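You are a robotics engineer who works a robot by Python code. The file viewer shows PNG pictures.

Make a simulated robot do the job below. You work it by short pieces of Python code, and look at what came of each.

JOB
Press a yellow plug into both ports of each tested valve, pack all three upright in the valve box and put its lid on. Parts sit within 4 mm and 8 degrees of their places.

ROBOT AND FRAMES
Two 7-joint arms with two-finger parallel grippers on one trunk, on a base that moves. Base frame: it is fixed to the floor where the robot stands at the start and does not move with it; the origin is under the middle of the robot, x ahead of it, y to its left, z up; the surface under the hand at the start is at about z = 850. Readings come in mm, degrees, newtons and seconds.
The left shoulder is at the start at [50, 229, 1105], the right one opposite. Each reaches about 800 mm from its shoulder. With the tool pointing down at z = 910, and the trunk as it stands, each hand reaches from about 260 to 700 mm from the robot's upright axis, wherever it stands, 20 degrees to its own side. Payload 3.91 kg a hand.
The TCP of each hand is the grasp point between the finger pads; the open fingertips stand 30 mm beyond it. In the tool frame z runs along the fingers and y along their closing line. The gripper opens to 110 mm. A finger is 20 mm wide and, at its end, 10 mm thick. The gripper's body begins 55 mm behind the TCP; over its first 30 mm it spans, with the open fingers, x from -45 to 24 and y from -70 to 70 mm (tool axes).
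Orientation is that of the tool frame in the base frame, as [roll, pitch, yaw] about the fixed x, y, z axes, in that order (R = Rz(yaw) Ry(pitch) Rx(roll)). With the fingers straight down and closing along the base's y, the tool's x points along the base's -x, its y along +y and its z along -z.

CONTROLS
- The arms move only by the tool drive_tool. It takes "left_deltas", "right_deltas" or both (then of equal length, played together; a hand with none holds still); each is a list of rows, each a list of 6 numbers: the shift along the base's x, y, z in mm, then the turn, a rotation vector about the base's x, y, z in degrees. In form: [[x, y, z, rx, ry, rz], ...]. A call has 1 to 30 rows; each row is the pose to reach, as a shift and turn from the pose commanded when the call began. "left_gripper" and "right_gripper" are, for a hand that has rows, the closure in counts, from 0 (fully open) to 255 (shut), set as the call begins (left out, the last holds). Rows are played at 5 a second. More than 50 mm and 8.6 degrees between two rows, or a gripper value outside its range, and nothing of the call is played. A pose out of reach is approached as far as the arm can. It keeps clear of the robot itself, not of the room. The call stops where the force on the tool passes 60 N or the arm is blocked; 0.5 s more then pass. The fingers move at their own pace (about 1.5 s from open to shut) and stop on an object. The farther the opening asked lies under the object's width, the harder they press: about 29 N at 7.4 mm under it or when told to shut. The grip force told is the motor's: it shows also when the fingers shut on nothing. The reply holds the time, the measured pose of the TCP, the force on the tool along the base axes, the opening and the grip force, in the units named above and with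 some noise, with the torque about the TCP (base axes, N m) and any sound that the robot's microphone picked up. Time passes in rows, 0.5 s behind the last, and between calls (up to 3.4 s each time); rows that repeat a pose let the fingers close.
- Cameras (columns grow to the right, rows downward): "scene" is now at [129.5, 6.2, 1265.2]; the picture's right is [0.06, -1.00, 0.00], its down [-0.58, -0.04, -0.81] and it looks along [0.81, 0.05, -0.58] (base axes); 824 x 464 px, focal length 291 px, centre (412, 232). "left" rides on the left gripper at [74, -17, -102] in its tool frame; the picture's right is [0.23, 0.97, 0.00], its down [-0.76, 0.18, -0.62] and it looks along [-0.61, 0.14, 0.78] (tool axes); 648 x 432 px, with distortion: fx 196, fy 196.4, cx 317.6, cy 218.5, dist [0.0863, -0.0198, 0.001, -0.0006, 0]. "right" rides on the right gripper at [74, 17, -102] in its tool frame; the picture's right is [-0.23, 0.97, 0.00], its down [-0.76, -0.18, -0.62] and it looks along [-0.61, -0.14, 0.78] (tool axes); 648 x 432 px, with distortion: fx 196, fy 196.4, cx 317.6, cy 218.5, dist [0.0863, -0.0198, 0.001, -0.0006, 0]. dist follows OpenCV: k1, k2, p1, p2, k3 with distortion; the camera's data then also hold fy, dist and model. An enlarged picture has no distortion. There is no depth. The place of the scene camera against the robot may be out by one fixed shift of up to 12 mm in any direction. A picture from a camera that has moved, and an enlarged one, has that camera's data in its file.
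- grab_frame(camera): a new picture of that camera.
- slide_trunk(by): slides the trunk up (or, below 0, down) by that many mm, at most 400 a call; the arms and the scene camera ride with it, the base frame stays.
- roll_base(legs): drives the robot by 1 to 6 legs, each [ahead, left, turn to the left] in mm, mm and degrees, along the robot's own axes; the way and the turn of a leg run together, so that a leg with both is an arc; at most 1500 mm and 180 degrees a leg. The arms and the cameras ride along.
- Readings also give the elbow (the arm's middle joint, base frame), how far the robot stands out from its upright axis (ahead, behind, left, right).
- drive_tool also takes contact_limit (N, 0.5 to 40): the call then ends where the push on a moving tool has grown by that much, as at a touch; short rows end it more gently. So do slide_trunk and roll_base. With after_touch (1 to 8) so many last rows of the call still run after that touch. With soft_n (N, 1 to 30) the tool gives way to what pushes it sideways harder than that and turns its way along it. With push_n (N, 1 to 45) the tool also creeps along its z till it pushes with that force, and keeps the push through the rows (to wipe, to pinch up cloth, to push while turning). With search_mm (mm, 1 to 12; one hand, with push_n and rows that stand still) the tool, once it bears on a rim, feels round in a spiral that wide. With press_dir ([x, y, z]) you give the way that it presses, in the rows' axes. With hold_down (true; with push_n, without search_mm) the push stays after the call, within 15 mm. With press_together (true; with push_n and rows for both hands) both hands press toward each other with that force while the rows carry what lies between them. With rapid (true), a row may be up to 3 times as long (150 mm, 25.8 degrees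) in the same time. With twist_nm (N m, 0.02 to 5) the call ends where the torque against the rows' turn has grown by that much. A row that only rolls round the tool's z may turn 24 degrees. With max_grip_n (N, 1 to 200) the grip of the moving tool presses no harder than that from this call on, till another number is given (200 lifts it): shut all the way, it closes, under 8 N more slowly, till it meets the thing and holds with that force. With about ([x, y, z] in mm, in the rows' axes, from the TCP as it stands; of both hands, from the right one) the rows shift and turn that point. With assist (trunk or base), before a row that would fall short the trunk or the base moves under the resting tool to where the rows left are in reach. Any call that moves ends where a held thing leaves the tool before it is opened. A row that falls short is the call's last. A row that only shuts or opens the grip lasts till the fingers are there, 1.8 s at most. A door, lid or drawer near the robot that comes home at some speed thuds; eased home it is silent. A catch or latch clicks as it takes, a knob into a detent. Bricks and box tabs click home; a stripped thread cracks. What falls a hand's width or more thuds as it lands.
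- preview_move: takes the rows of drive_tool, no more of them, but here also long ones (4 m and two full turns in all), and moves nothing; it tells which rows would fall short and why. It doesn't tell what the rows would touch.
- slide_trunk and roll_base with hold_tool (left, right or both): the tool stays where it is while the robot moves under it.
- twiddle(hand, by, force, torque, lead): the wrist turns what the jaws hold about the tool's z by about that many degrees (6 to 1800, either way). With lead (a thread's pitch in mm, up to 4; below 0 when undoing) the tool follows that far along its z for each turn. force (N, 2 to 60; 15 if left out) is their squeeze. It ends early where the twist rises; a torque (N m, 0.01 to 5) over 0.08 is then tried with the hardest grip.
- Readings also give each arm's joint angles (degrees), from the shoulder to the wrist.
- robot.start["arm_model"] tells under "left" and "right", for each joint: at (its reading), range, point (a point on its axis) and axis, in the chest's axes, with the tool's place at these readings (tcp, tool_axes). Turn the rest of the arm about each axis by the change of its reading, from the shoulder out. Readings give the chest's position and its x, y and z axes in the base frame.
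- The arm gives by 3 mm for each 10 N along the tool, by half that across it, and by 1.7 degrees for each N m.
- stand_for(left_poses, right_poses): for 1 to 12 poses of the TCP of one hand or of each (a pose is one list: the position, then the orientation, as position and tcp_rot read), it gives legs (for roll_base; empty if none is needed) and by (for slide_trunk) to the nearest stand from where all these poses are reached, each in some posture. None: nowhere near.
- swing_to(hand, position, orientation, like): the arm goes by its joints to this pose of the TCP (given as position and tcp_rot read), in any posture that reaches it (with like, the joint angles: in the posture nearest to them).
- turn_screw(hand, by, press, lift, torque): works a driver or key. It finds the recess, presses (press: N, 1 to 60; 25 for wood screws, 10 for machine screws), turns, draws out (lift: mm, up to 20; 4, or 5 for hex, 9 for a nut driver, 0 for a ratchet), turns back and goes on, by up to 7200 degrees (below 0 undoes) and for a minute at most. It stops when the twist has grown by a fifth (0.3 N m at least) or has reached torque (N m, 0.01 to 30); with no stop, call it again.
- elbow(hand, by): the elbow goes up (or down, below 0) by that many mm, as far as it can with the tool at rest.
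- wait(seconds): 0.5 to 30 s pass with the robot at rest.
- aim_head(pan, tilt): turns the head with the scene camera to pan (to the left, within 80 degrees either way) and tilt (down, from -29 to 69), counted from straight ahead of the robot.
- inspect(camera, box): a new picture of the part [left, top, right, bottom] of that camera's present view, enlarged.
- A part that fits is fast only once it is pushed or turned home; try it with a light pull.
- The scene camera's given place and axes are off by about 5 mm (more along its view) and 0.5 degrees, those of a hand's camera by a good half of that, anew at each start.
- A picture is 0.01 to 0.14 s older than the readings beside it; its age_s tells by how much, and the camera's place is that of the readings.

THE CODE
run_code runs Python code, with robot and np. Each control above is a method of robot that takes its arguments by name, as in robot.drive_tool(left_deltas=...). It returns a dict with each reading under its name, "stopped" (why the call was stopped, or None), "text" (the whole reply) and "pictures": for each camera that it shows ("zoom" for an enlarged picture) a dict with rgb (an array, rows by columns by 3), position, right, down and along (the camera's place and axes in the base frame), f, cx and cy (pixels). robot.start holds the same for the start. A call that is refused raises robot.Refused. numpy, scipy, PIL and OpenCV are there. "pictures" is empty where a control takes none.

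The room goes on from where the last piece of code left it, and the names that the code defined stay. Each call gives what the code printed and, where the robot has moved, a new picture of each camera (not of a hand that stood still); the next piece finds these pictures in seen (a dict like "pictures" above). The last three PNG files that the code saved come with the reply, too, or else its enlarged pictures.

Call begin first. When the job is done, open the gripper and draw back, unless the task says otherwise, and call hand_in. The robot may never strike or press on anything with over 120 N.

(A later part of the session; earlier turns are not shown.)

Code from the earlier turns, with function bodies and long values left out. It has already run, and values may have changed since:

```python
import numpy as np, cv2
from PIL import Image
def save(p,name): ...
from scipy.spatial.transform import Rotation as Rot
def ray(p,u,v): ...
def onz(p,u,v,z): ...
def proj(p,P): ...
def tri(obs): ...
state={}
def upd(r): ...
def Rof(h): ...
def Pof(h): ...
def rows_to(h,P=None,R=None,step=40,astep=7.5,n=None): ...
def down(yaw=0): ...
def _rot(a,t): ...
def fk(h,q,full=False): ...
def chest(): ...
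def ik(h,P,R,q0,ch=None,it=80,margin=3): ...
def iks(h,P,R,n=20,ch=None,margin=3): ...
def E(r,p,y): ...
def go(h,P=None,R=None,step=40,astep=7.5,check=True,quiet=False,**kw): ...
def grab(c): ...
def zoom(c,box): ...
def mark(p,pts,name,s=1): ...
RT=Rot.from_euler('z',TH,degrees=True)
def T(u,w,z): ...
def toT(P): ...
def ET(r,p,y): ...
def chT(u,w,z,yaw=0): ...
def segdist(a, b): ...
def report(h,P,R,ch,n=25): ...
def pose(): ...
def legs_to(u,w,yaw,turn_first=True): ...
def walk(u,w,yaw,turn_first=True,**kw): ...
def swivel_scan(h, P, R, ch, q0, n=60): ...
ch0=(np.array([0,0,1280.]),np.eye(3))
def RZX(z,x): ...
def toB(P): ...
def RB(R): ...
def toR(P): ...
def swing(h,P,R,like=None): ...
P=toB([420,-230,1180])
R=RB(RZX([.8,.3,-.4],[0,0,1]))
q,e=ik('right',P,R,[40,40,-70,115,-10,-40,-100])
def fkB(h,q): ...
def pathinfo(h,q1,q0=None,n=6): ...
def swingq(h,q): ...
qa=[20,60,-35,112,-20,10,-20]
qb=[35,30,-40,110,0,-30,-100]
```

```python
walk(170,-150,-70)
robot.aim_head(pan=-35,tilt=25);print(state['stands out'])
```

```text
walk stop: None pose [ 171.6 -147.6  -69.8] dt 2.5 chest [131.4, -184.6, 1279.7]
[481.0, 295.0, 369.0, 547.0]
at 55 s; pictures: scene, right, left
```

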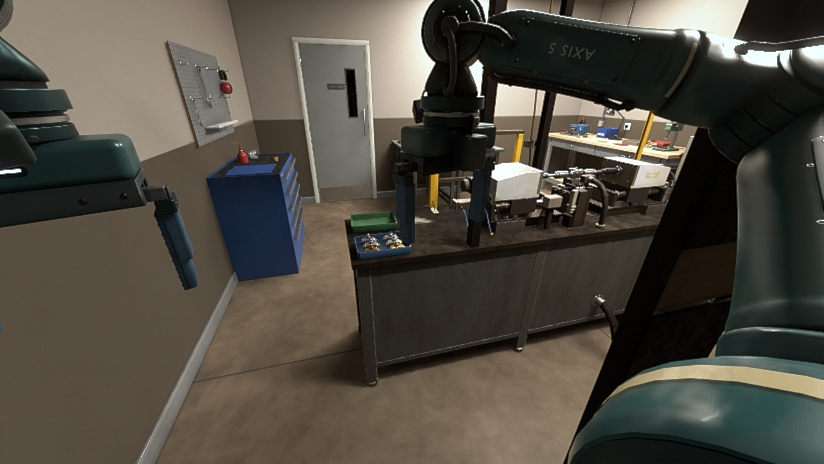

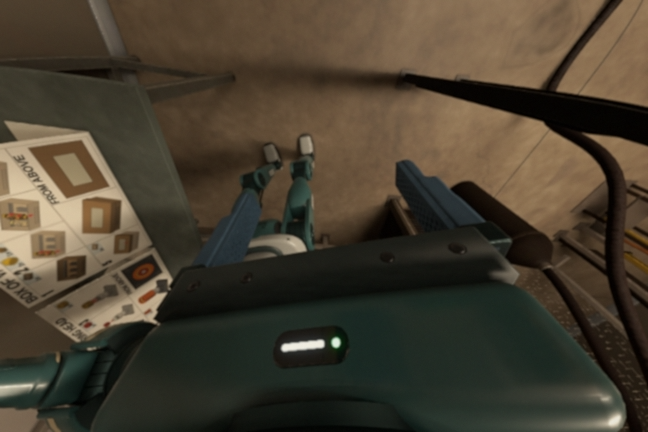

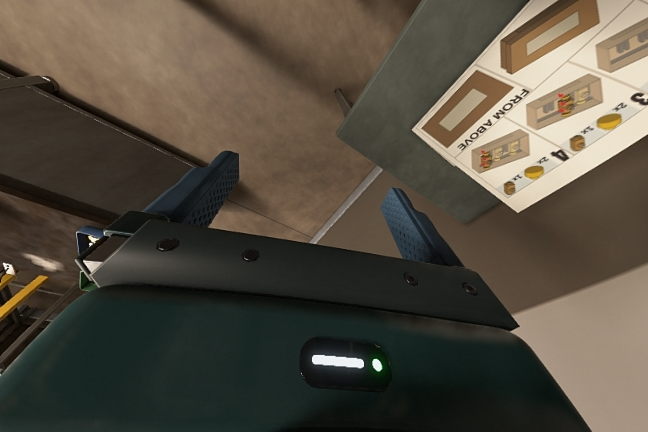

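```python
p=seen['right']
for uv in[(405,76),(463,77),(390,197),(235,77)]: print(toT(onz(p,*uv,0)),toR(onz(p,*uv,0)))
swingq('right',qa)
swingq('right',qb)
```

```text
[-480.2 -650.2    0. ] [ 246.6 -785.2    0. ]
[-805.7 -674.1    0. ] [  156.6 -1099.      0. ]
[-684.8  138.4    0. ] [-564.1 -705.     0. ]
[ 485.4 -533.     0. ] [470.  161.4   0. ]
right swing stop: None P [-5.8, -708.9, 1128.2] R [-88.1, -10.0, -128.1] q [19.5, 59.3, -34.3, 111.7, -23.9, 10.2, -16.7] out [544.0, 295.0, 368.0, 564.0]
right swing stop: None P [109.9, -769.6, 1185.0] R [-85.6, -53.0, -149.6] q [78.5, 45.0, -96.0, 110.2, -28.9, -41.3, -34.0] out [635.0, 295.0, 368.0, 496.0]
at 60 s; pictures: scene, right
```

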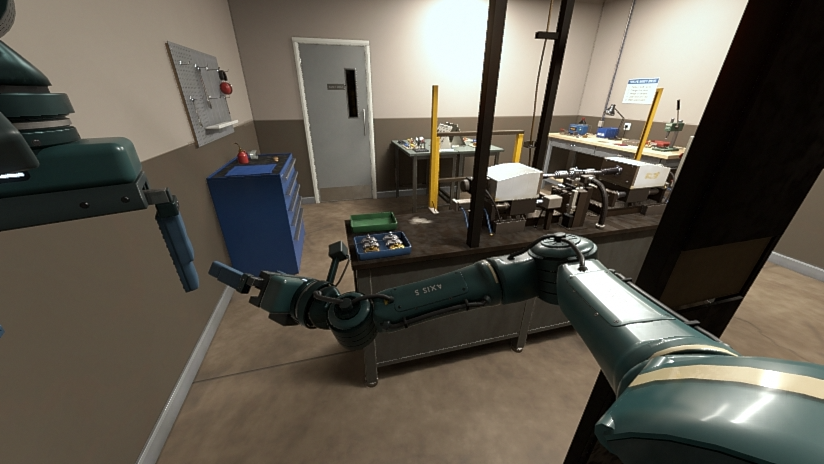

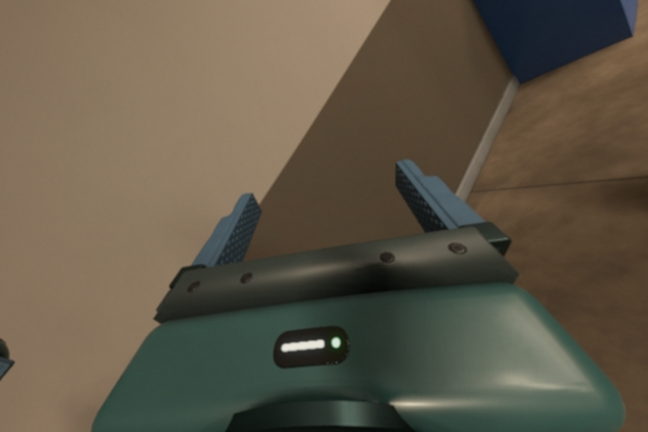

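```python
go('right',toB([400,-40,1080]),RB(RZX([.6,.8,0],[0,0,1])))
walk(225,0,-80)
robot.aim_head(pan=65,tilt=30);print(state['stands out'])
```

```text
right stop: None P [139.6, -585.1, 1081.9] R [21.6, -89.8, 128.1] F [-0.4, 0.1, -1.0] w 110.1 q [69.4, 51.4, -112.3, 125.8, -67.2, -36.8, -52.1]
walk stop: None pose [226.6  -3.3 -80.1] dt 2.4 chest [217.2, -57.2, 1283.1]
[471.0, 295.0, 368.0, 526.0]
at 67 s; pictures: scene, right, left
```

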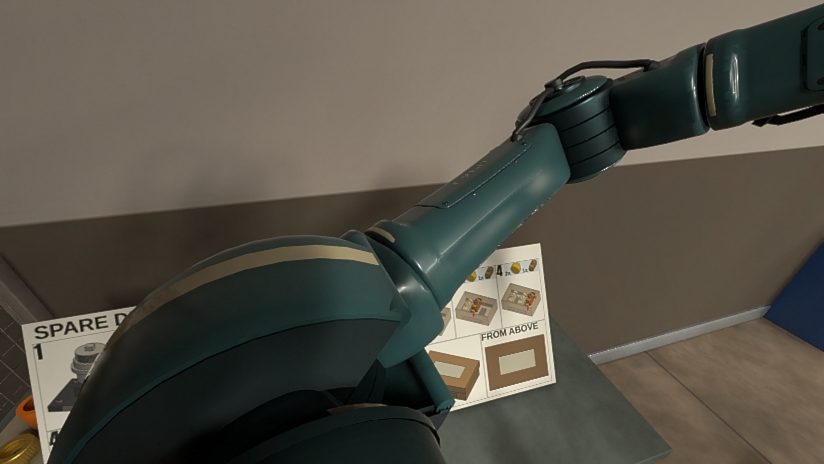

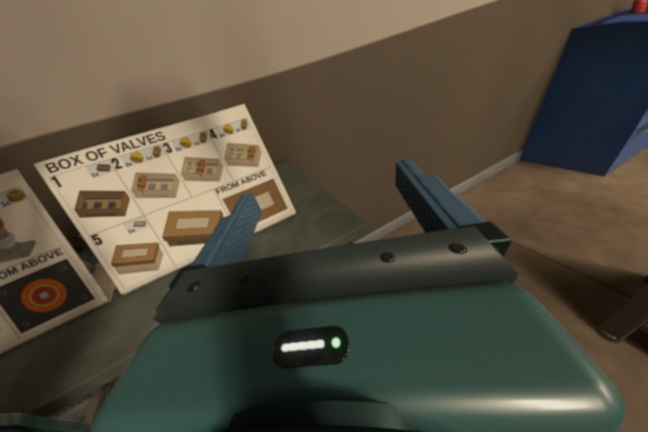

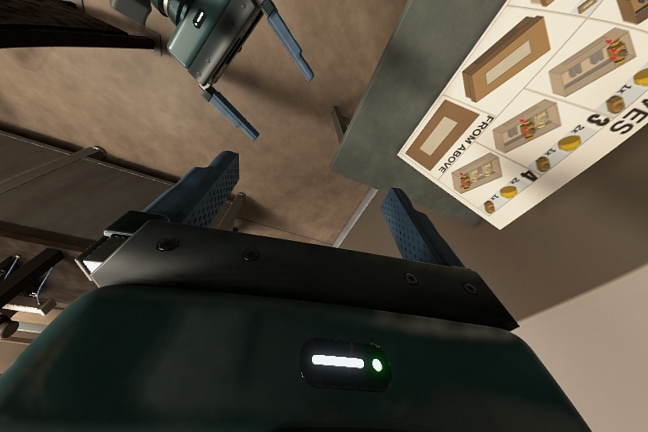

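```python
walk(245,0,-80)
def TP(h): return toT(Pof(h))
def TR(h): return (RT.inv()*Rof(h)).as_euler('xyz',degrees=True)
def clr(h='left'):
    P,R,pts=fkB(h,state[h+'_joint angles']);return round(float(segdist(pts[3],pts[5]))),toT(pts[3])
go('left',T(620,-330,1290),ET(180,0,130));print(clr())
go('left',T(900,-168,1220),ET(180,0,170));print(clr())
```

```text
walk stop: None pose [245.4  -2.2 -80.3] dt 3.6 chest [234.2, -58.1, 1282.4]
left stop: None P [524.3, -472.2, 1288.7] R [-180.0, -0.2, 116.0] F [0.2, 0.2, 0.2] w 109.9 q [122.2, 64.1, -92.9, 104.7, -68.7, 111.2, -105.5]
(238, array([ 763.6,  -94.5, 1363.8]))
NOT MOVED left hand would fall short: row 5, 6, 7, 8, 9 (row 5: joint 1, 6 at its end (1 is at the shoulder); short by 20.0 mm and 2.0 degrees; another posture of the arm reaches the last pose; with assist the robot looks for a place from which the rows are in reach)
(238, array([ 763.6,  -94.5, 1363.8]))
at 70 s; pictures: scene, right, left
```

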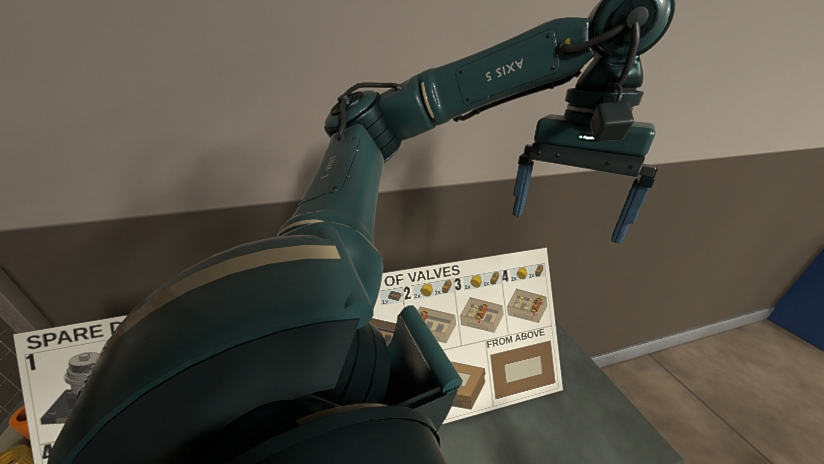

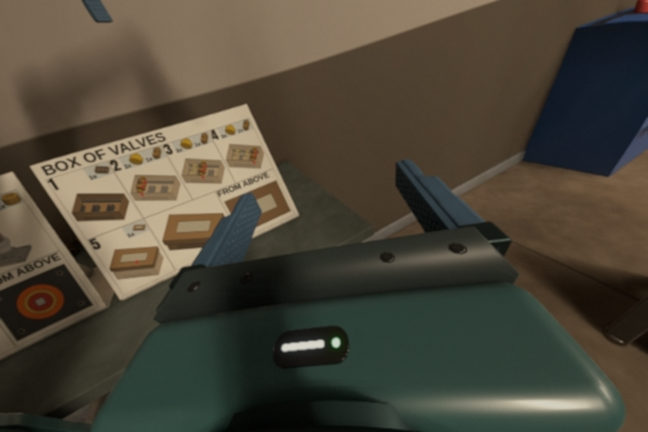

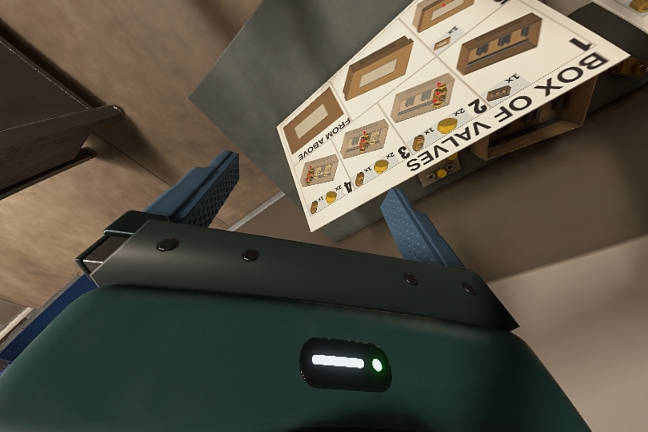

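```python
Pt=T(640,-300,1300);Rt=ET(180,0,135)
sols=[]
for q0 in ([-45,120,60,100,-60,100,-105],[-30,120,30,100,-40,90,-120]):
    q,e=ik('left',Pt,Rt,q0);print(q,e,toT(fkB('left',q)[2][3]));sols.append(q)
pathinfo('left',sols[0],n=9)
# simulated straight paths in this family
def sim(h,way,q,n=8):
    for P,R in way:
        P0,R0,_=fkB(h,q)
        for t in np.linspace(0,1,n+1)[1:]:
            q,e=ik(h,P0+t*(P-P0),Rot.from_rotvec(t*(R*R0.inv()).as_rotvec())*R0,q)
        pts=fkB(h,q)[2];print('  ->',toT(P),q,'e %.1f'%e,'clr %.0f'%segdist(pts[3],pts[5]),toT(pts[3]))
    return q
sim('left',[(T(900,-168,1220),ET(180,0,170)),(T(920,-168,1050),ET(180,0,170)),(T(920,-168,890),ET(180,0,170))],sols[0])
```

```text
[ -33.8  112.4   62.5  107.9  -63.   107.8 -105.2] 0.20129514702588527 [ 765.2  -45.6 1389.4]
[ -10.6  122.7   30.6  107.9  -54.    94.9 -113.2] 0.003396114636138167 [ 735.4  -17.3 1452.7]
  tcpR [ 389.4  314.8 1289.1] tcpT [ 621.3 -333.1 1289.1] elbowR [ 178.2  495.2 1363.8] z [-0.  0. -1.]
  tcpR [ 383.2  325.7 1264.2] tcpT [ 631.  -325.2 1264.2] elbowR [ 167.   510.1 1315.6] z [-0.2  0.  -1. ]
  tcpR [ 370.2  351.6 1247.7] tcpT [ 654.4 -308.  1247.7] elbowR [ 138.5  522.2 1283.9] z [-0.3  0.  -1. ]
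  tcpR [ 352.2  383.5 1241.7] tcpT [ 682.8 -284.9 1241.7] elbowR [ 103.   530.7 1274. ] z [-0.3  0.  -0.9]
  tcpR [ 334.2  410.7 1248.2] tcpT [ 706.6 -262.5 1248.2] elbowR [  72.   534.8 1285.8] z [-0.3 -0.  -1. ]
  tcpR [ 323.6  423.8 1265.4] tcpT [ 717.7 -249.9 1265.4] elbowR [  55.7  534.1 1313.5] z [-0.2 -0.  -1. ]
  tcpR [ 326.   416.5 1286.1] tcpT [ 711.  -253.5 1286.1] elbowR [  60.4  528.7 1347.6] z [-0.1 -0.  -1. ]
  tcpR [ 340.6  387.1 1299.9] tcpT [ 684.4 -272.9 1299.9] elbowR [  86.8  518.7 1376.4] z [-0. -0. -1.]
  tcpR [ 359.8  338.6 1300. ] tcpT [ 639.9 -299.9 1300. ] elbowR [ 130.2  505.  1389.4] z [-0. -0. -1.]
  -> [ 900. -168. 1220.] [  46.3  109.3  -39.    87.   -77.1   99.4 -124.7] e 0.1 clr 231 [ 758.7   92.2 1356.7]
  -> [ 920. -168. 1050.] [  44.5  104.6  -65.2   86.1  -77.7   71.3 -127.8] e 0.0 clr 180 [ 769.5   75.6 1332. ]
  -> [ 920. -168.  890.] [  37.1   89.4  -78.5   73.4  -76.4   50.5 -130.7] e 0.0 clr 101 [ 783.6   23.9 1267.1]
at 70 s; pictures: none, as the robot has not moved
```

```python
swing('left',Pt,Rt,sols[1]);print(clr())
go('left',T(890,-168,1220),ET(180,0,170));print(clr())
```

```text
left swing stop: None P [551.9, -443.2, 1300.4] R [-179.9, 0.0, 121.1] q [-10.1, 123.2, 29.8, 108.0, -53.5, 94.4, -113.6] out [471.0, 295.0, 557.0, 526.0]
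(330, array([ 734.4,  -15.8, 1454.5]))
left stop: None P [821.9, -378.4, 1220.3] R [179.9, 0.1, 156.1] F [-0.4, 0.7, -0.9] w 109.9 q [36.4, 114.8, -36.0, 89.9, -70.3, 93.0, -124.2]
(262, array([ 748.4,   94.1, 1387.8]))
at 77 s; pictures: scene, right, left
```

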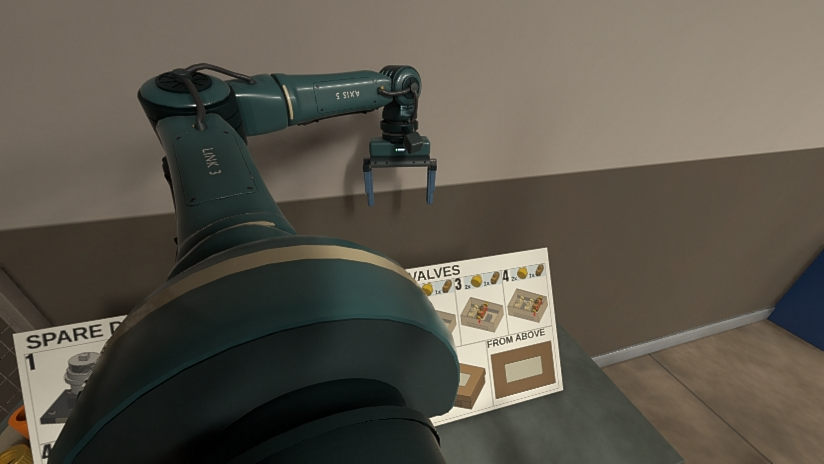

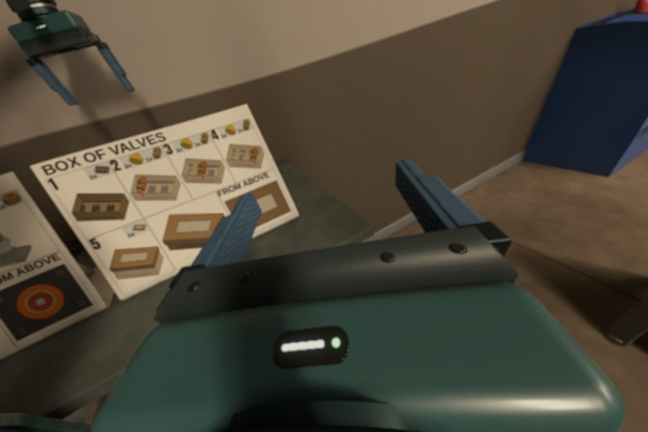

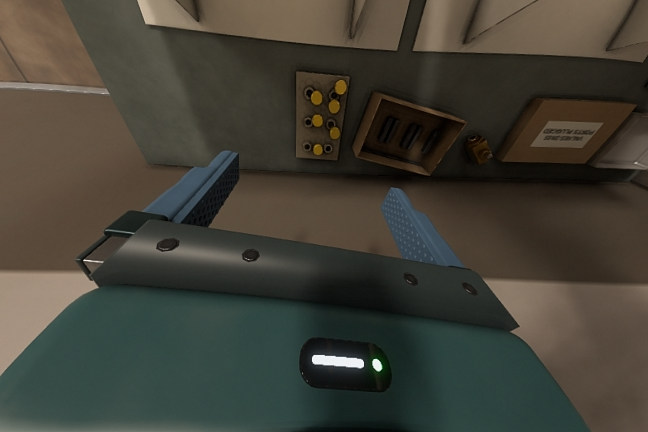

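```python
V={}
def zat(c,P,half=40):
    # zoom on 3D point P (base frame)
    g=grab(c);u,v=proj(g,P);W,H=g['rgb'].shape[1],g['rgb'].shape[0]
    hw=half*W/H
    u=np.clip(u,hw,W-hw);v=np.clip(v,half,H-half)
    return zoom(c,[u-hw,v-half,u+hw,v+half])
V['o1']=grab('left')
V['pl1']=zoom('left',[250,62,400,162]);save(V['pl1'],'a.png')
V['bx1']=zoom('left',[340,85,480,180]);save(V['bx1'],'b.png')
go('left',T(900,-20,1220),ET(180,0,170));print(clr())
V['o2']=grab('left')
V['pl2']=zat('left',T(920,-168,860),50);save(V['pl2'],'c.png')
V['bx2']=zat('left',T(941,13,880),55)
```

```text
left stop: None P [866.0, -229.1, 1219.1] R [180.0, 0.0, 156.2] F [-0.1, -0.5, 0.2] w 109.9 q [54.7, 135.2, -62.5, 95.9, -65.8, 88.5, -143.4]
(284, array([ 675.9,  189.3, 1409.5]))
at 78 s; pictures: scene, left, a.png, b.png, c.png
```

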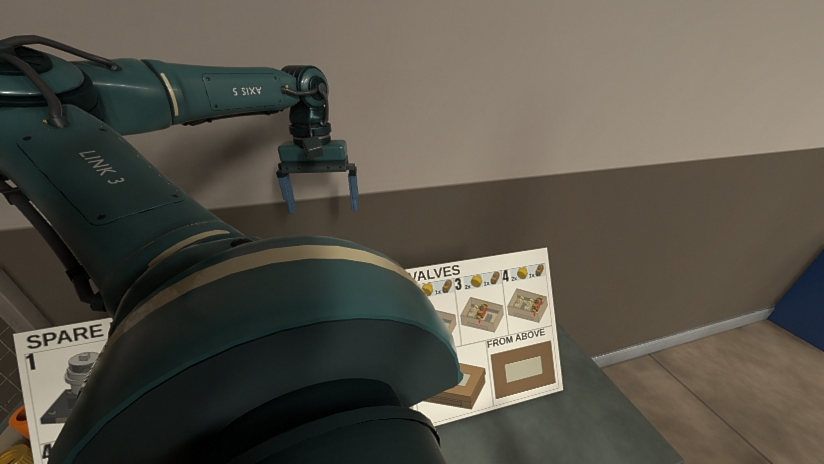

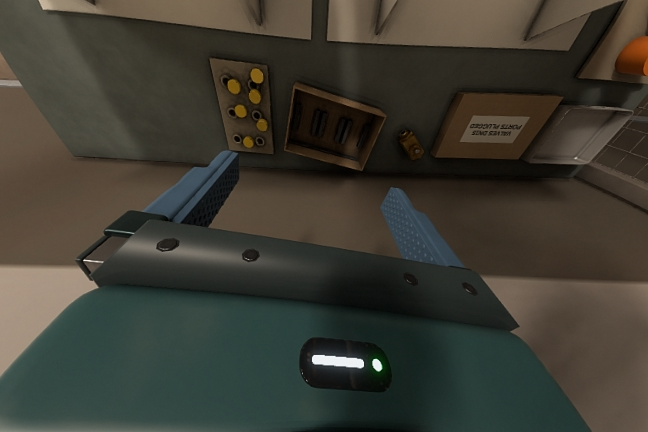

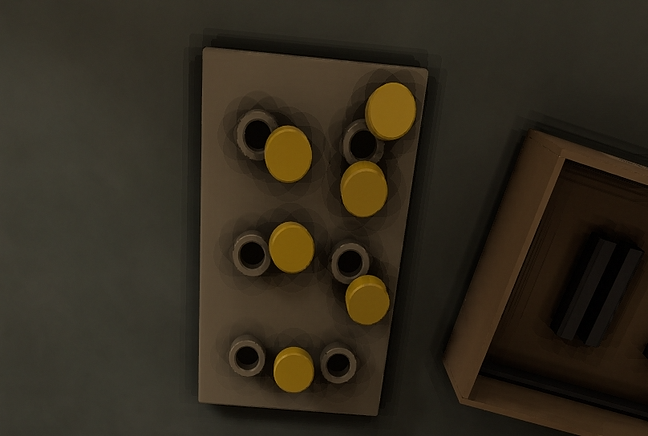

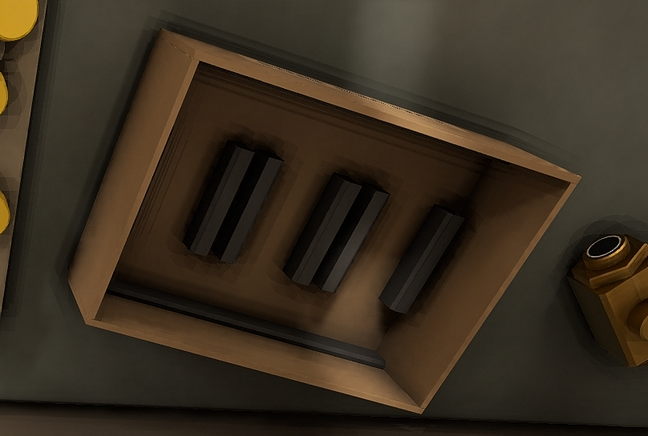

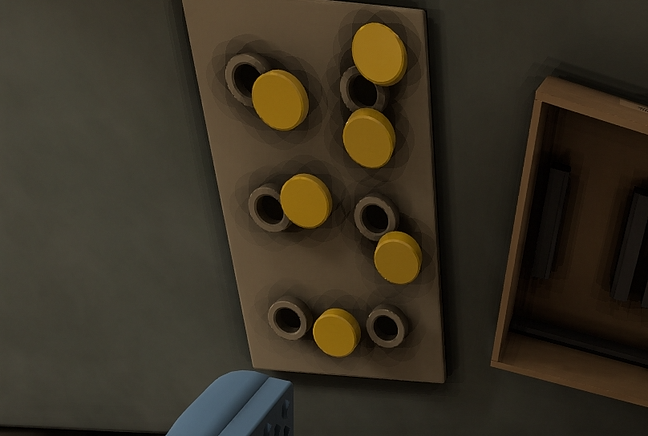

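```python
a=[(391,110),(288,153),(363,188),(292,246),(368,301),(294,371)]
b=[(380,53),(281,100),(369,138),(306,201),(398,259),(337,334)]
PL=[]
for x,y in zip(a,b):
    X,e=tri([(V['pl1'],*x),(V['pl2'],*y)]);PL.append(toT(X));print('plug',toT(X),e)
for x,y in [((256,134),(245,77)),((251,255),(269,209)),((350,263),(376,217)),((246,358),(289,320)),((338,365),(387,327)),((199,402),(253,368)),((378,415),(445,382))]:
    X,e=tri([(V['pl1'],*x),(V['pl2'],*y)]);print('ring/board',toT(X),e)
save(V['bx2'],'a.png')
V['v3a']=zat('left',T(961,191,870),25);save(V['v3a'],'b.png')
V['lid1']=zat('left',T(927,335,870),55);save(V['lid1'],'c.png')
```

```text
plug [ 854.2 -128.2  875.4] [0.2, 0.2]
plug [ 872.9 -172.3  875.8] [0.1, 0.1]
plug [ 885.2 -137.2  874.3] [0.1, 0.1]
plug [ 911.1 -168.6  876.2] [0.1, 0.1]
plug [ 933.8 -129.8  876.4] [0.1, 0.1]
plug [ 970.7 -164.5  875.1] [0.1, 0.1]
ring/board [ 866.2 -186.9  873. ] [0.5, 0.5]
ring/board [ 917.  -188.1  870.7] [0.3, 0.3]
ring/board [ 918.3 -139.8  869. ] [0.5, 0.5]
ring/board [ 967.8 -189.7  867.5] [0.2, 0.2]
ring/board [ 968.8 -141.3  867.5] [0.4, 0.4]
ring/board [ 994.9 -215.2  862.3] [0.0, 0.0]
ring/board [ 998.2 -116.2  859.7] [0.2, 0.2]
at 78 s; pictures: a.png, b.png, c.png
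```

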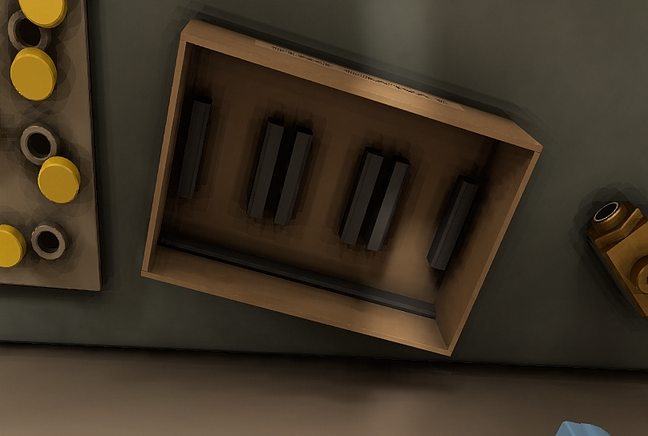

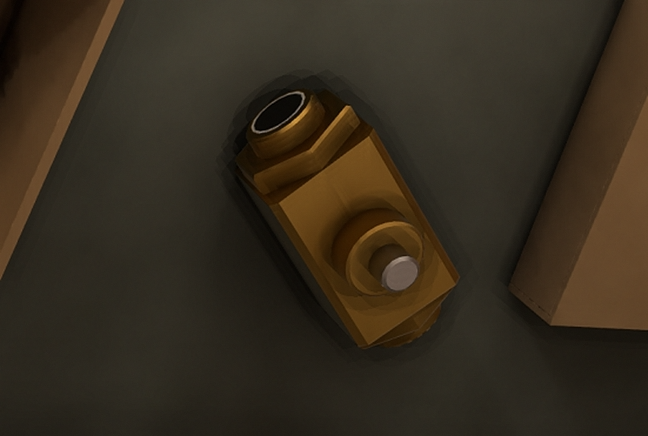

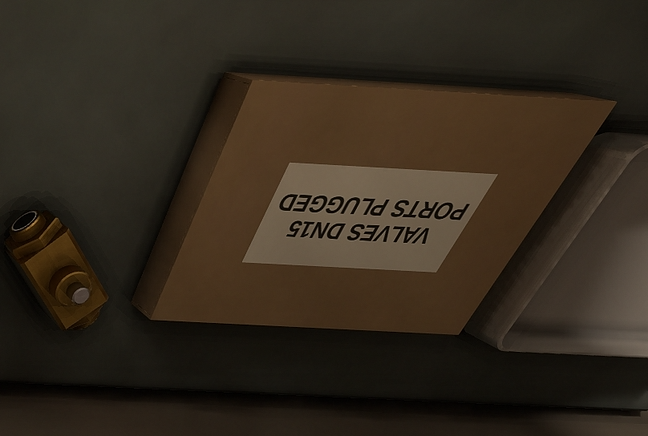

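```python
BX=[]
for x,y in [((197,52),(181,33)),((581,177),(543,148)),((422,414),(450,356)),((87,325),(141,275))]:
    X,e=tri([(V['bx1'],*x),(V['bx2'],*y)]);BX.append(toT(X));print('box rim',toT(X),e)
BX=np.array(BX);print([np.linalg.norm(BX[i]-BX[i-1]) for i in range(4)])
for z in(872,880):
  L=np.array([toT(onz(V['lid1'],*uv,z)) for uv in[(250,80),(616,100),(459,334),(151,320)]]);print(L,[np.linalg.norm(L[i]-L[i-1]) for i in range(4)])
print(toT(onz(V['lid1'],131,304,850)),toT(onz(V['lid1'],224,73,850)))
print(toT(onz(V['bx1'],163,29,850)),toT(onz(V['bx1'],69,282,850)))
for P in PL[:1]:
    print(np.linalg.norm(onz(V['pl1'],366,110,875)-onz(V['pl1'],416,110,875)))
```

```text
box rim [860.6 -60.2 914.4] [0.4, 0.4]
box rim [897.9 112.2 908.6] [0.1, 0.1]
box rim [1006.    87.7  910.8] [0.1, 0.1]
box rim [968.5 -83.3 914. ] [0.5, 0.5]
[np.float64(110.43413989915227), np.float64(176.47339106977978), np.float64(110.76383616051695), np.float64(175.1474619224772)]
[[864.9 255.  872. ]
 [863.5 437.4 872. ]
 [982.6 438.6 872. ]
 [984.  256.9 872. ]] [np.float64(119.12115923897166), np.float64(182.35655232392568), np.float64(119.0404450010164), np.float64(181.66335649586796)]
[[864.1 250.1 880. ]
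 [862.7 429.2 880. ]
 [979.6 430.4 880. ]
 [981.1 252.  880. ]] [np.float64(117.00203699322607), np.float64(179.11249535574373), np.float64(116.92275863230793), np.float64(178.43163123020867)]
[983.1 254.6 850. ] [864.8 254.  850. ]
[860.9 -59.  850. ] [971.8 -82.1 850. ]
21.86462912698495
at 78 s; pictures: none, as the robot has not moved
```

```python
def best(h,P,R,ch,n=10):
    out=[]
    seen_=[]
    for q in iks(h,P,R,n=n,ch=ch):
        out+=swivel_scan(h,P,R,ch,q,n=25)[:1]
    out.sort(key=lambda x:-x[0]);return out
import time;t0=time.time()
for u in(330,):
  for uu,tilt in((900,0),(924,0),(924,10),(924,-8)):
    ch=chT(u,290,1282,0)
    for h,w,yaw in(('left',290+101,90),('right',290-101,-90)):
        R=RT*E(0,-tilt,0)*E(180,0,yaw)
        o=best(h,T(uu,w,885),R,ch,n=8)
        print(u,uu,tilt,h,[('%.0f'%x[0],x[1].round()) for x in o[:2]])
print(time.time()-t0)
```

```text
330 900 0 left [('50', array([  88.,    1., -144.,   48.,  -49.,   51.,  123.])), ('49', array([  87.,    2., -141.,   48.,  128.,  -52.,  -56.]))]
330 900 0 right [('50', array([  88.,    1., -144.,   48.,  -49.,   51.,  123.])), ('49', array([  87.,    1., -142.,   48.,  129.,  -52.,  -56.]))]
330 924 0 left [('43', array([  82.,   -3., -143.,   33.,  -46.,   57.,  116.])), ('42', array([  82.,   -2., -141.,   33.,  132.,  -58.,  -64.]))]
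330 924 0 right [('43', array([  82.,   -3., -143.,   33.,  -46.,   57.,  116.])), ('42', array([  82.,   -2., -141.,   33.,  132.,  -58.,  -63.]))]
330 924 10 left [('55', array([ 42.,  -9., -12.,  51.,  -1., -85., -75.])), ('55', array([ 42., -10.,  -9.,  51.,  -4., -85., -77.]))]
330 924 10 right [('55', array([ 42.,  -9., -12.,  51.,  -1., -85., -75.])), ('55', array([ 42.,  -9., -12.,  51.,  -1., -85., -75.]))]
330 924 -8 left []
330 924 -8 right []
13.38370966911316
at 78 s; pictures: none, as the robot has not moved
```

```python
z=zoom('scene',[90,40,380,220])
P,R,pts=fkB('left',state['left_joint angles'])
e,wz=pts[3],pts[5]
# axis of joint 5 through wrist
c,A=chest();ax=A@fk('left',state['left_joint angles'],True)[3][4]
dirv=(wz-e)/np.linalg.norm(wz-e);print(dirv*100,ax*100,np.linalg.norm(wz-e))
view=(wz+e)/2-z['position'];nrm=np.cross(dirv,view);nrm/=np.linalg.norm(nrm)
mk=[e+dirv*s+nrm*k for s in range(0,301,50) for k in(-60,-40,0,40,60)]
mark(z,mk,'a.png')
sA=seen['scene']
z2=zoom('scene',[400,230,580,330]);save(z2,'b.png')
```

```text
[ 54.5 -83.9   0. ] [-49.3  87.    2.7] 300.64292588372524
at 78 s; pictures: a.png, b.png
```

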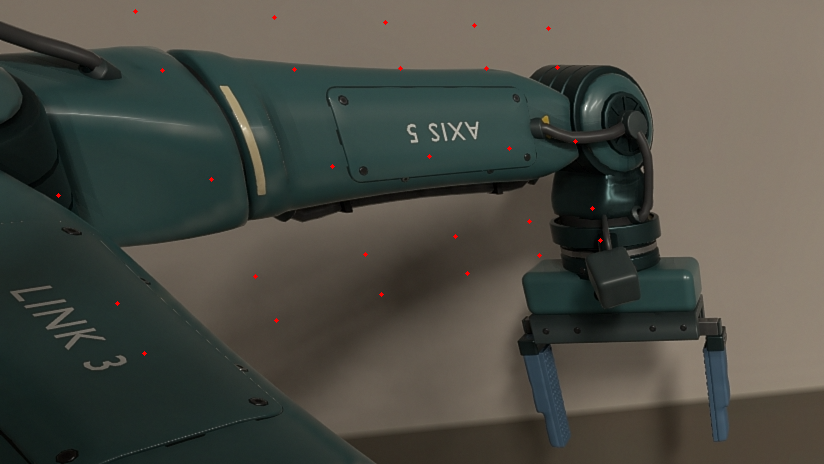

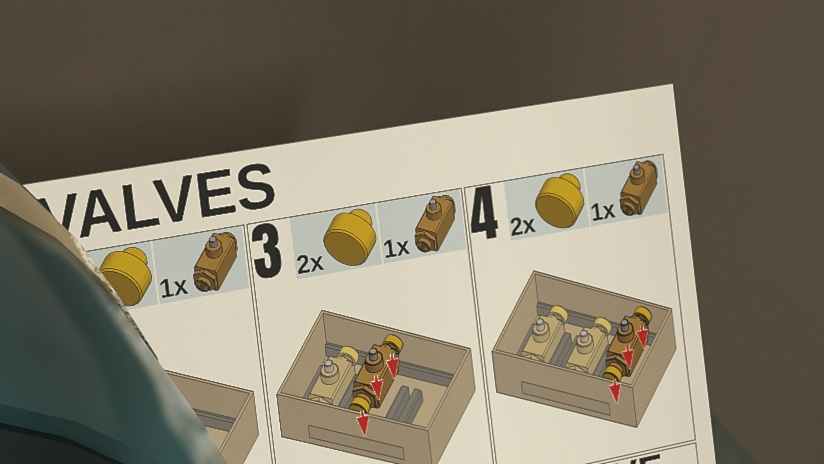

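```python
def fclr(h,q,ch):
    p,r,pts,axs=fk(h,q,True);w=ch[1]@pts[5]+ch[0];ax=ch[1]@axs[4];e=ch[1]@pts[3]+ch[0]
    if ax@(e-w)<0: ax=-ax
    a=toT(w+ax*290)[[0,2]];b=toT(w)[[0,2]];p=np.array([768,1126.]);t=np.clip((p-a)@(b-a)/((b-a)@(b-a)),0,1);qq=a+t*(b-a)
    cr=(b-a)[0]*(p-a)[1]-(b-a)[1]*(p-a)[0]
    return np.linalg.norm(qq-p)*(1 if cr<0 else -1)
def best2(h,P,R,ch,seeds):
    out=[]
    for s in seeds:
        for o in swivel_scan(h,P,R,ch,s,n=30): out.append((fclr(h,o[1],ch),o[1]))
    out.sort(key=lambda x:-x[0]);return out[0] if out else (0,None)
for u in(310,335,360):
  for z in(893,935):
    for dw in(-128,0,100):
      row=[]
      for uu in(880,900,924):
        ch=chT(u,0,1282,0)
        b=best2('left',T(uu,229+dw,z),ET(180,0,90),ch,[[88,1,-140,48,-49,51,123],[88,1,140,48,49,51,60]])
        row.append('%.0f'%b[0])
      print(u,z,dw,row,b[1])
```

```text
310 893 -128 ['46', '45', '20'] [  73.5   -9.8 -141.9    7.5  -42.7   68.1  105.5]
310 893 0 ['46', '49', '47'] [ 82.8  -9.4 143.2  31.3  42.8  58.4  78.6]
310 893 100 ['48', '48', '38'] [ 79.4   3.  143.2  22.1  42.4  62.3  72. ]
310 935 -128 ['75', '78', '74'] [  86.5   -3.4 -142.6   30.2  -43.1   63.2  113.6]
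310 935 0 ['74', '80', '82'] [  90.5   12.3 -143.5   40.9  -44.3   58.7  104.9]
310 935 100 ['76', '80', '79'] [ 88.3  -0.4 143.5  34.8  42.7  61.1  67.6]
335 893 -128 ['59', '63', '61'] [  84.9   -0.6 -140.9   39.   -49.2   56.2  119.2]
335 893 0 ['55', '62', '65'] [ 88.  -14.8 142.4  47.5  49.6  52.4  70.6]
335 893 100 ['59', '65', '64'] [ 86.2  -2.9 141.9  42.3  48.8  54.6  62.4]
335 935 -128 ['84', '91', '93'] [  91.8    1.6 -140.7   46.8  -48.9   57.2  121.8]
335 935 0 ['80', '89', '95'] [ 94.7 -16.8 143.   54.2  49.9  54.   68.4]
335 935 100 ['84', '92', '96'] [ 93.   -5.  141.8  49.7  48.7  55.8  60. ]
360 893 -128 ['70', '77', '81'] [  89.6    2.  -143.1   51.9  -50.9   50.6  125.6]
360 893 0 ['63', '72', '80'] [  91.8   18.1 -143.7   58.8  -53.7   48.   115.5]
360 893 100 ['69', '77', '83'] [ 90.7  -5.5 144.   54.7  51.   49.2  56.1]
360 935 -128 ['91', '101', '108'] [  96.     3.8 -142.6   58.2  -50.5   52.2  127.4]
360 935 0 ['85', '96', '106'] [  98.1   19.9 -144.    64.4  -53.9   50.2  117.2]
360 935 100 ['91', '101', '109'] [ 97.1  -7.1 143.8  60.6  50.4  50.9  54.6]
at 78 s; pictures: none, as the robot has not moved
```

```python
def clr(h='left'):
    q=state[h+'_joint angles'];return round(float(fclr(h,q,chest()))),toT(fkB(h,q)[2][3])
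go('left',T(915,-165,1220),ET(180,0,170));print(clr())
go('left',T(915,-165,1120),ET(180,0,170));print(clr())
go('left',T(915,-165,1020),ET(180,0,170));print(clr())
V['pl3']=zat('left',T(915,-160,870),70);save(V['pl3'],'a.png')
```

```text
left stop: None P [853.7, -379.7, 1221.0] R [179.9, -0.1, 156.1] F [-0.3, 0.9, -0.2] w 109.9 q [33.6, 112.6, -33.8, 81.9, -71.8, 94.6, -129.8]
(263, array([ 754.2,   84. , 1382.1]))
left stop: None P [848.8, -379.4, 1120.6] R [180.0, -0.1, 156.1] F [1.4, 0.8, -0.2] w 109.9 q [36.4, 111.0, -51.3, 88.3, -72.4, 78.1, -128.1]
(229, array([ 758.8,   85. , 1367.3]))
left stop: None P [850.4, -376.2, 1017.1] R [179.9, -0.1, 156.7] F [-0.4, -0.2, -0.2] w 109.9 q [33.1, 105.0, -62.6, 86.9, -74.2, 63.0, -127.7]
(164, array([ 770.8,   66.5, 1340.2]))
at 82 s; pictures: scene, left, a.png
```

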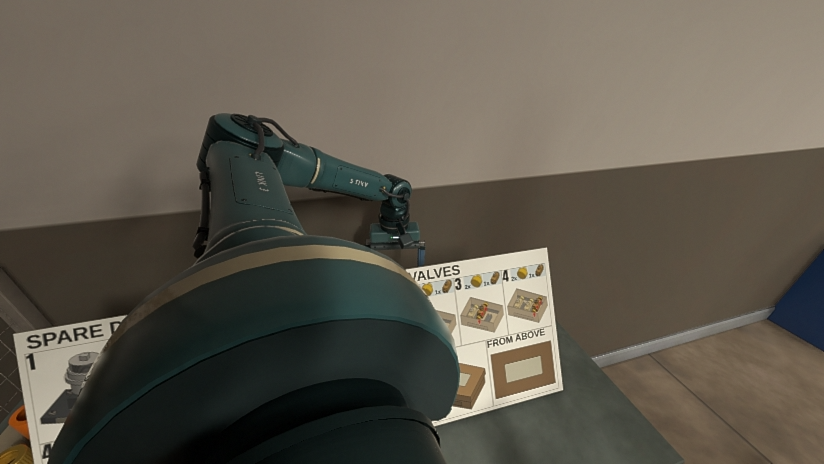

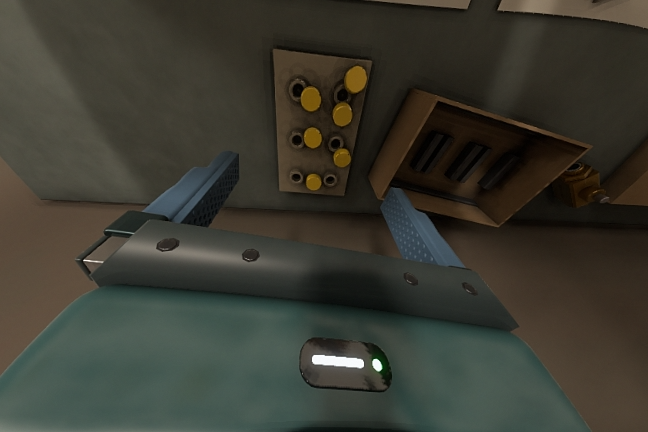

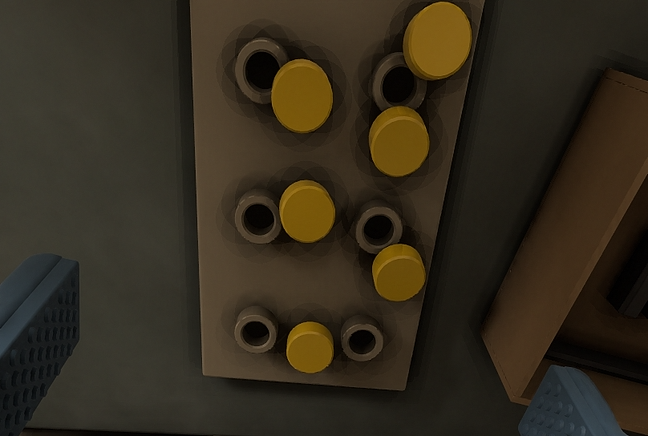

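```python
for i in range(10):
    r=upd(robot.wait(seconds=0.5));print(state['t'],TP('left'),TR('left'),state['chest position'],state['left_wrist_force'],toR(Pof('right')))
```

```text
82.6 [ 915.5 -162.6 1017.3] [179.9  -0.1 170.5] [234.6, -58.1, 1282.2] [-0.3, 0.2, -1.1] [ 398.4  -37.8 1081.5]
83.1 [ 915.6 -162.6 1017.4] [179.9  -0.1 170.5] [234.7, -58.2, 1282.2] [-0.1, -1.3, 0.7] [ 398.4  -37.7 1081.5]
83.6 [ 915.6 -162.6 1017.4] [179.9  -0.1 170.5] [234.7, -58.2, 1282.2] [0.3, 0.3, 0.2] [ 398.4  -37.7 1081.5]
84.1 [ 915.6 -162.6 1017.4] [179.9  -0.1 170.5] [234.7, -58.1, 1282.2] [0.5, 0.4, 0.2] [ 398.4  -37.7 1081.5]
84.6 [ 915.6 -162.6 1017.4] [179.9  -0.1 170.5] [234.7, -58.1, 1282.2] [0.6, -0.6, -0.3] [ 398.4  -37.7 1081.5]
85.1 [ 915.6 -162.6 1017.3] [179.9  -0.1 170.5] [234.7, -58.1, 1282.2] [0.8, 0.6, 0.7] [ 398.4  -37.7 1081.5]
85.6 [ 915.6 -162.6 1017.4] [179.9  -0.1 170.5] [234.7, -58.1, 1282.2] [-0.5, -0.4, -0.7] [ 398.4  -37.7 1081.5]
86.1 [ 915.6 -162.6 1017.4] [179.9  -0.1 170.5] [234.7, -58.1, 1282.2] [-0.5, -0.7, 0.4] [ 398.4  -37.7 1081.5]
86.7 [ 915.6 -162.6 1017.4] [179.9  -0.1 170.5] [234.7, -58.1, 1282.2] [0.6, -0.8, -0.4] [ 398.4  -37.7 1081.5]
87.2 [ 915.6 -162.6 1017.4] [179.9  -0.1 170.5] [234.7, -58.1, 1282.2] [-0.6, -0.3, 0.4] [ 398.4  -37.7 1081.5]
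at 87 s; pictures: scene
```

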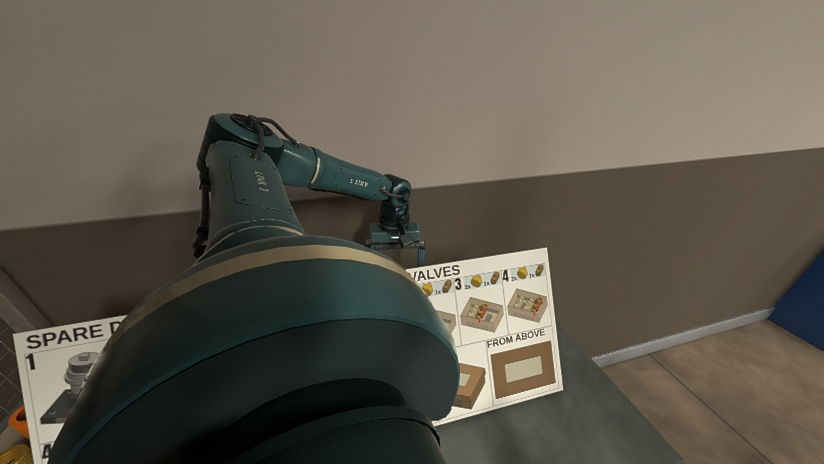

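```python
from scipy import ndimage as ndi
def yellow(p):
    im=np.asarray(p['rgb']).astype(float);r,g,b=im[...,0],im[...,1],im[...,2]
    m=(r>45)&(b<0.30*r)&(g>0.58*r)&(g<0.92*r)
    return ndi.binary_fill_holes(ndi.binary_opening(m,iterations=2))
def settle(t=0.5): return upd(robot.wait(seconds=t))
def snap(c,P,half):
    settle();z=dict(zat(c,P,half));z['tcp']=Pof(c);z['R']=Rof(c);return z
CAL=[]
def calview(u,w,z,yaw,rx=0,ry=0):
    r=go('left',T(u,w,z),RT*E(rx,ry,0)*E(180,0,yaw),quiet=True)
    if r is None:return
    s=snap('left',T(912,-150,870),75);CAL.append(s);print(TP('left'),TR('left'),r['stopped'],clr(),state['left_joint angles'])
calview(915,-160,1030,180)
calview(915,-160,1030,135)
calview(915,-160,1030,90)
calview(915,-160,1030,45)
calview(915,-160,1030,0)
calview(915,-160,1030,-45)
calview(915,-160,1030,-90)
def sheet(ps,name,cols=3,s=0.6,f=None):
    ims=[cv2.resize(np.ascontiguousarray(p['rgb'] if f is None else f(p)),None,fx=s,fy=s,interpolation=cv2.INTER_AREA) for p in ps]
    H=max(i.shape[0] for i in ims);W=max(i.shape[1] for i in ims);rows=(len(ims)+cols-1)//cols
    o=np.zeros((rows*H,cols*W,3),np.uint8)
    for k,i in enumerate(ims): o[k//cols*H:k//cols*H+i.shape[0],k%cols*W:k%cols*W+i.shape[1]]=i
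    Image.fromarray(o).save(name)
def ov(p):
    im=np.array(p['rgb']);m=yellow(p);im[m&~ndi.binary_erosion(m,iterations=2)]=(255,0,0);return im
sheet(CAL,'a.png',f=ov)
```

```text
[ 913.1 -161.6 1030.5] [179.9   0.3 180. ] None (170, array([ 768.7,   69.7, 1347.3])) [32.7, 106.5, -61.3, 88.1, -73.9, 63.9, -117.9]
[ 915.4 -161.  1032.7] [-179.6    0.1  135.1] None (171, array([ 768.8,   71.6, 1344.4])) [34.9, 106.2, -62.7, 87.6, -73.8, 64.4, -163.3]
NOT MOVED left hand would fall short: row 3, 4, 5, 6, 7 (row 3: joint 7 at its end (1 is at the shoulder); short by 1.0 mm and 8.0 degrees; another posture of the arm reaches the last pose; with assist the robot looks for a place from which the rows are in reach)
NOT MOVED left hand would fall short: row 2, 3, 4, 5, 6, 7, 8, 9, 10, 11, 12, 13 (row 2: joint 7 at its end (1 is at the shoulder); short by 0.0 mm and 3.0 degrees; another posture of the arm reaches the last pose; with assist the robot looks for a place from which the rows are in reach)
NOT MOVED left hand would fall short: row 2, 3, 4, 5, 6, 7, 8, 9, 10, 11, 12, 13, 14, 15, 16, 17, 18, 19 (row 2: joint 7 at its end (1 is at the shoulder); short by 0.0 mm and 4.0 degrees; another posture of the arm reaches the last pose; with assist the robot looks for a place from which the rows are in reach)
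[ 915.7 -162.2 1027.5] [-179.9   -0.3  -45.3] None (171, array([ 768.3,   60.2, 1359.1])) [23.4, 107.8, -56.1, 87.6, -69.9, 60.3, 15.4]
[ 913.8 -157.8 1031.1] [179.8  -0.1 -89.9] None (172, array([ 767.3,   65.4, 1358. ])) [26.7, 108.0, -58.4, 88.0, -70.3, 61.5, -29.3]
at 98 s; pictures: scene, left, a.png
```

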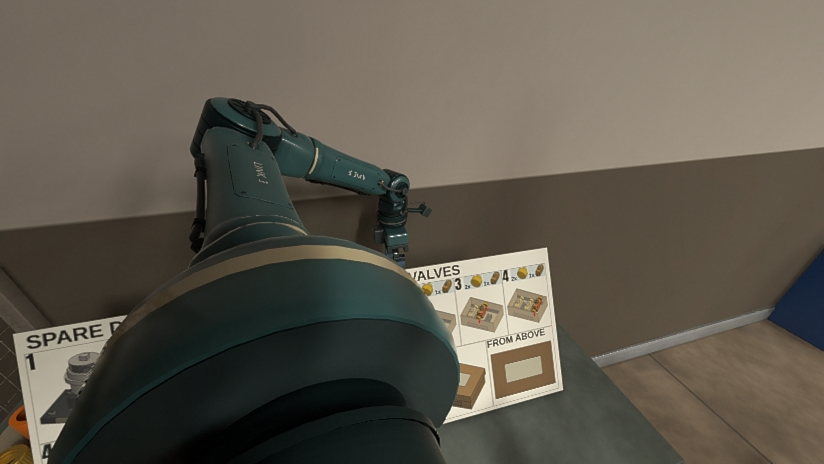

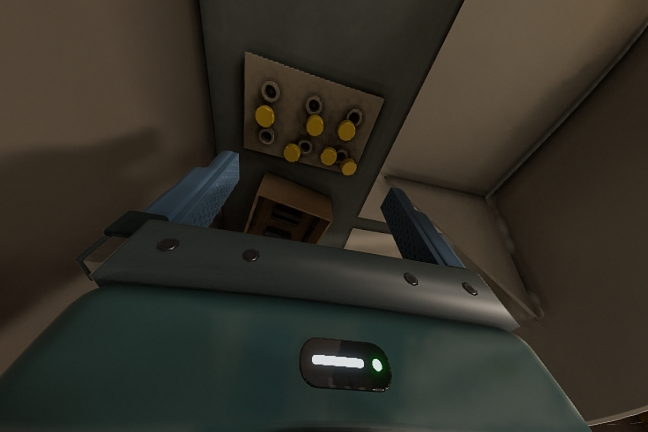

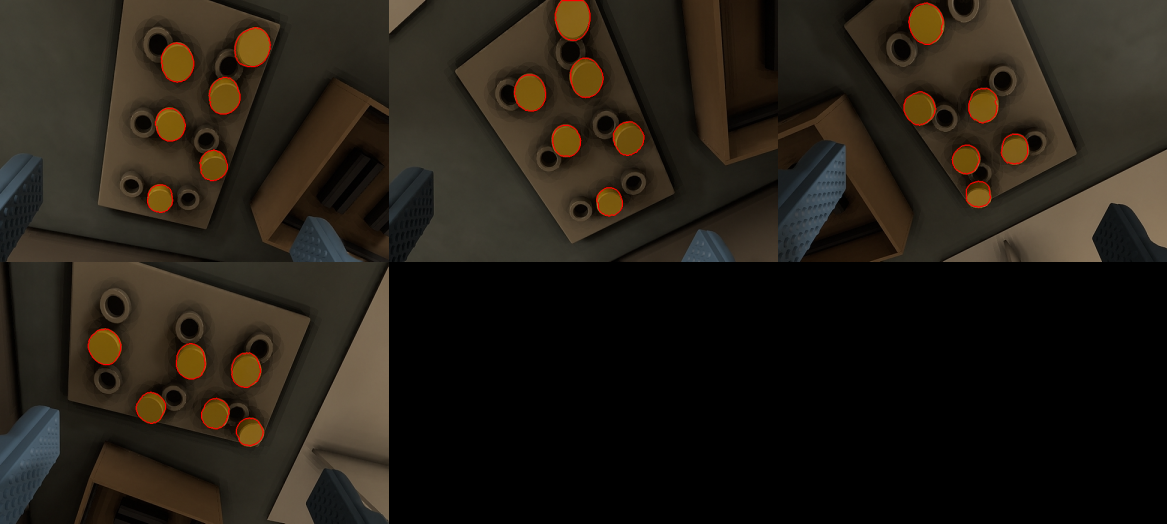

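```python
calview(915,-160,1030,0)
calview(915,-160,1030,60)
calview(915,-160,1120,0)
calview(915,-150,990,-90)
calview(915,-160,1020,-90,rx=15)
calview(915,-160,1020,-90,rx=-15)
calview(915,-160,1020,-135,ry=-12)
calview(925,-160,1020,-135,ry=10)
calview(915,-160,1150,-135)
calview(920,-160,990,180)
def blobs(p,amin=150):
    m=yellow(p);lab,n=ndi.label(m);out=[]
    for i in range(1,n+1):
        ys,xs=np.nonzero(lab==i)
        if len(xs)<amin or xs.min()<3 or ys.min()<3 or xs.max()>m.shape[1]-4 or ys.max()>m.shape[0]-4: continue
        out.append((xs.mean(),ys.mean(),len(xs),lab==i))
    return out
sheet(CAL[4:],'a.png',cols=4,s=.5,f=ov)
```

```text
[ 915.2 -160.4 1029.6] [179.8   0.1  -0.1] None (175, array([ 768.3,   54.3, 1368.3])) [18.5, 109.4, -53.5, 87.4, -66.6, 58.8, 58.9]
[ 914.9 -160.8 1030.2] [-179.9    0.3   60. ] None (175, array([ 766.2,   46.7, 1379.3])) [12.6, 110.8, -50.8, 87.5, -63.2, 56.2, 117.9]
[ 915.  -159.3 1119. ] [180.    0.    0.2] None (236, array([ 749.7,   73.4, 1404.7])) [23.2, 116.8, -48.4, 88.7, -63.3, 69.7, 58.2]
[ 914.4 -150.1  991.1] [-179.9   -0.3  -90. ] None (149, array([ 771. ,   63.1, 1341.5])) [28.9, 105.2, -64.9, 87.3, -72.2, 56.4, -29.5]
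[ 918.1 -158.8 1020.6] [179.9  14.8 -90. ] None (157, array([ 780.8,   39.8, 1307.5])) [27.0, 97.0, -49.7, 81.3, -86.0, 82.5, -23.3]
[ 914.  -161.2 1019.7] [-180.   -14.8  -90. ] None (160, array([ 757.7,   89.8, 1362.8])) [36.1, 111.6, -73.0, 91.2, -58.5, 44.5, -40.6]
[ 913.8 -159.2 1019.3] [-171.5    8.4 -134.5] None (131, array([ 763.7,   73.1, 1361.1])) [29.6, 109.4, -62.6, 97.8, -88.9, 54.0, -58.2]
[ 925.7 -160.2 1018.8] [ 173.    -7.1 -134.8] None (175, array([ 777.3,   52.8, 1318.1])) [33.2, 100.1, -60.5, 74.4, -65.0, 73.1, -84.3]
[ 914.6 -159.7 1151.1] [ 179.9    0.4 -134.7] None (247, array([ 754.3,   90.6, 1377.3])) [36.6, 113.2, -48.4, 88.3, -71.4, 81.7, -73.4]
[ 921.5 -160.   988.1] [179.9  -0.3 180. ] None (151, array([ 776.6,   58.5, 1322.8])) [34.6, 101.5, -67.1, 83.4, -74.7, 60.3, -119.8]
at 122 s; pictures: scene, left, a.png
```

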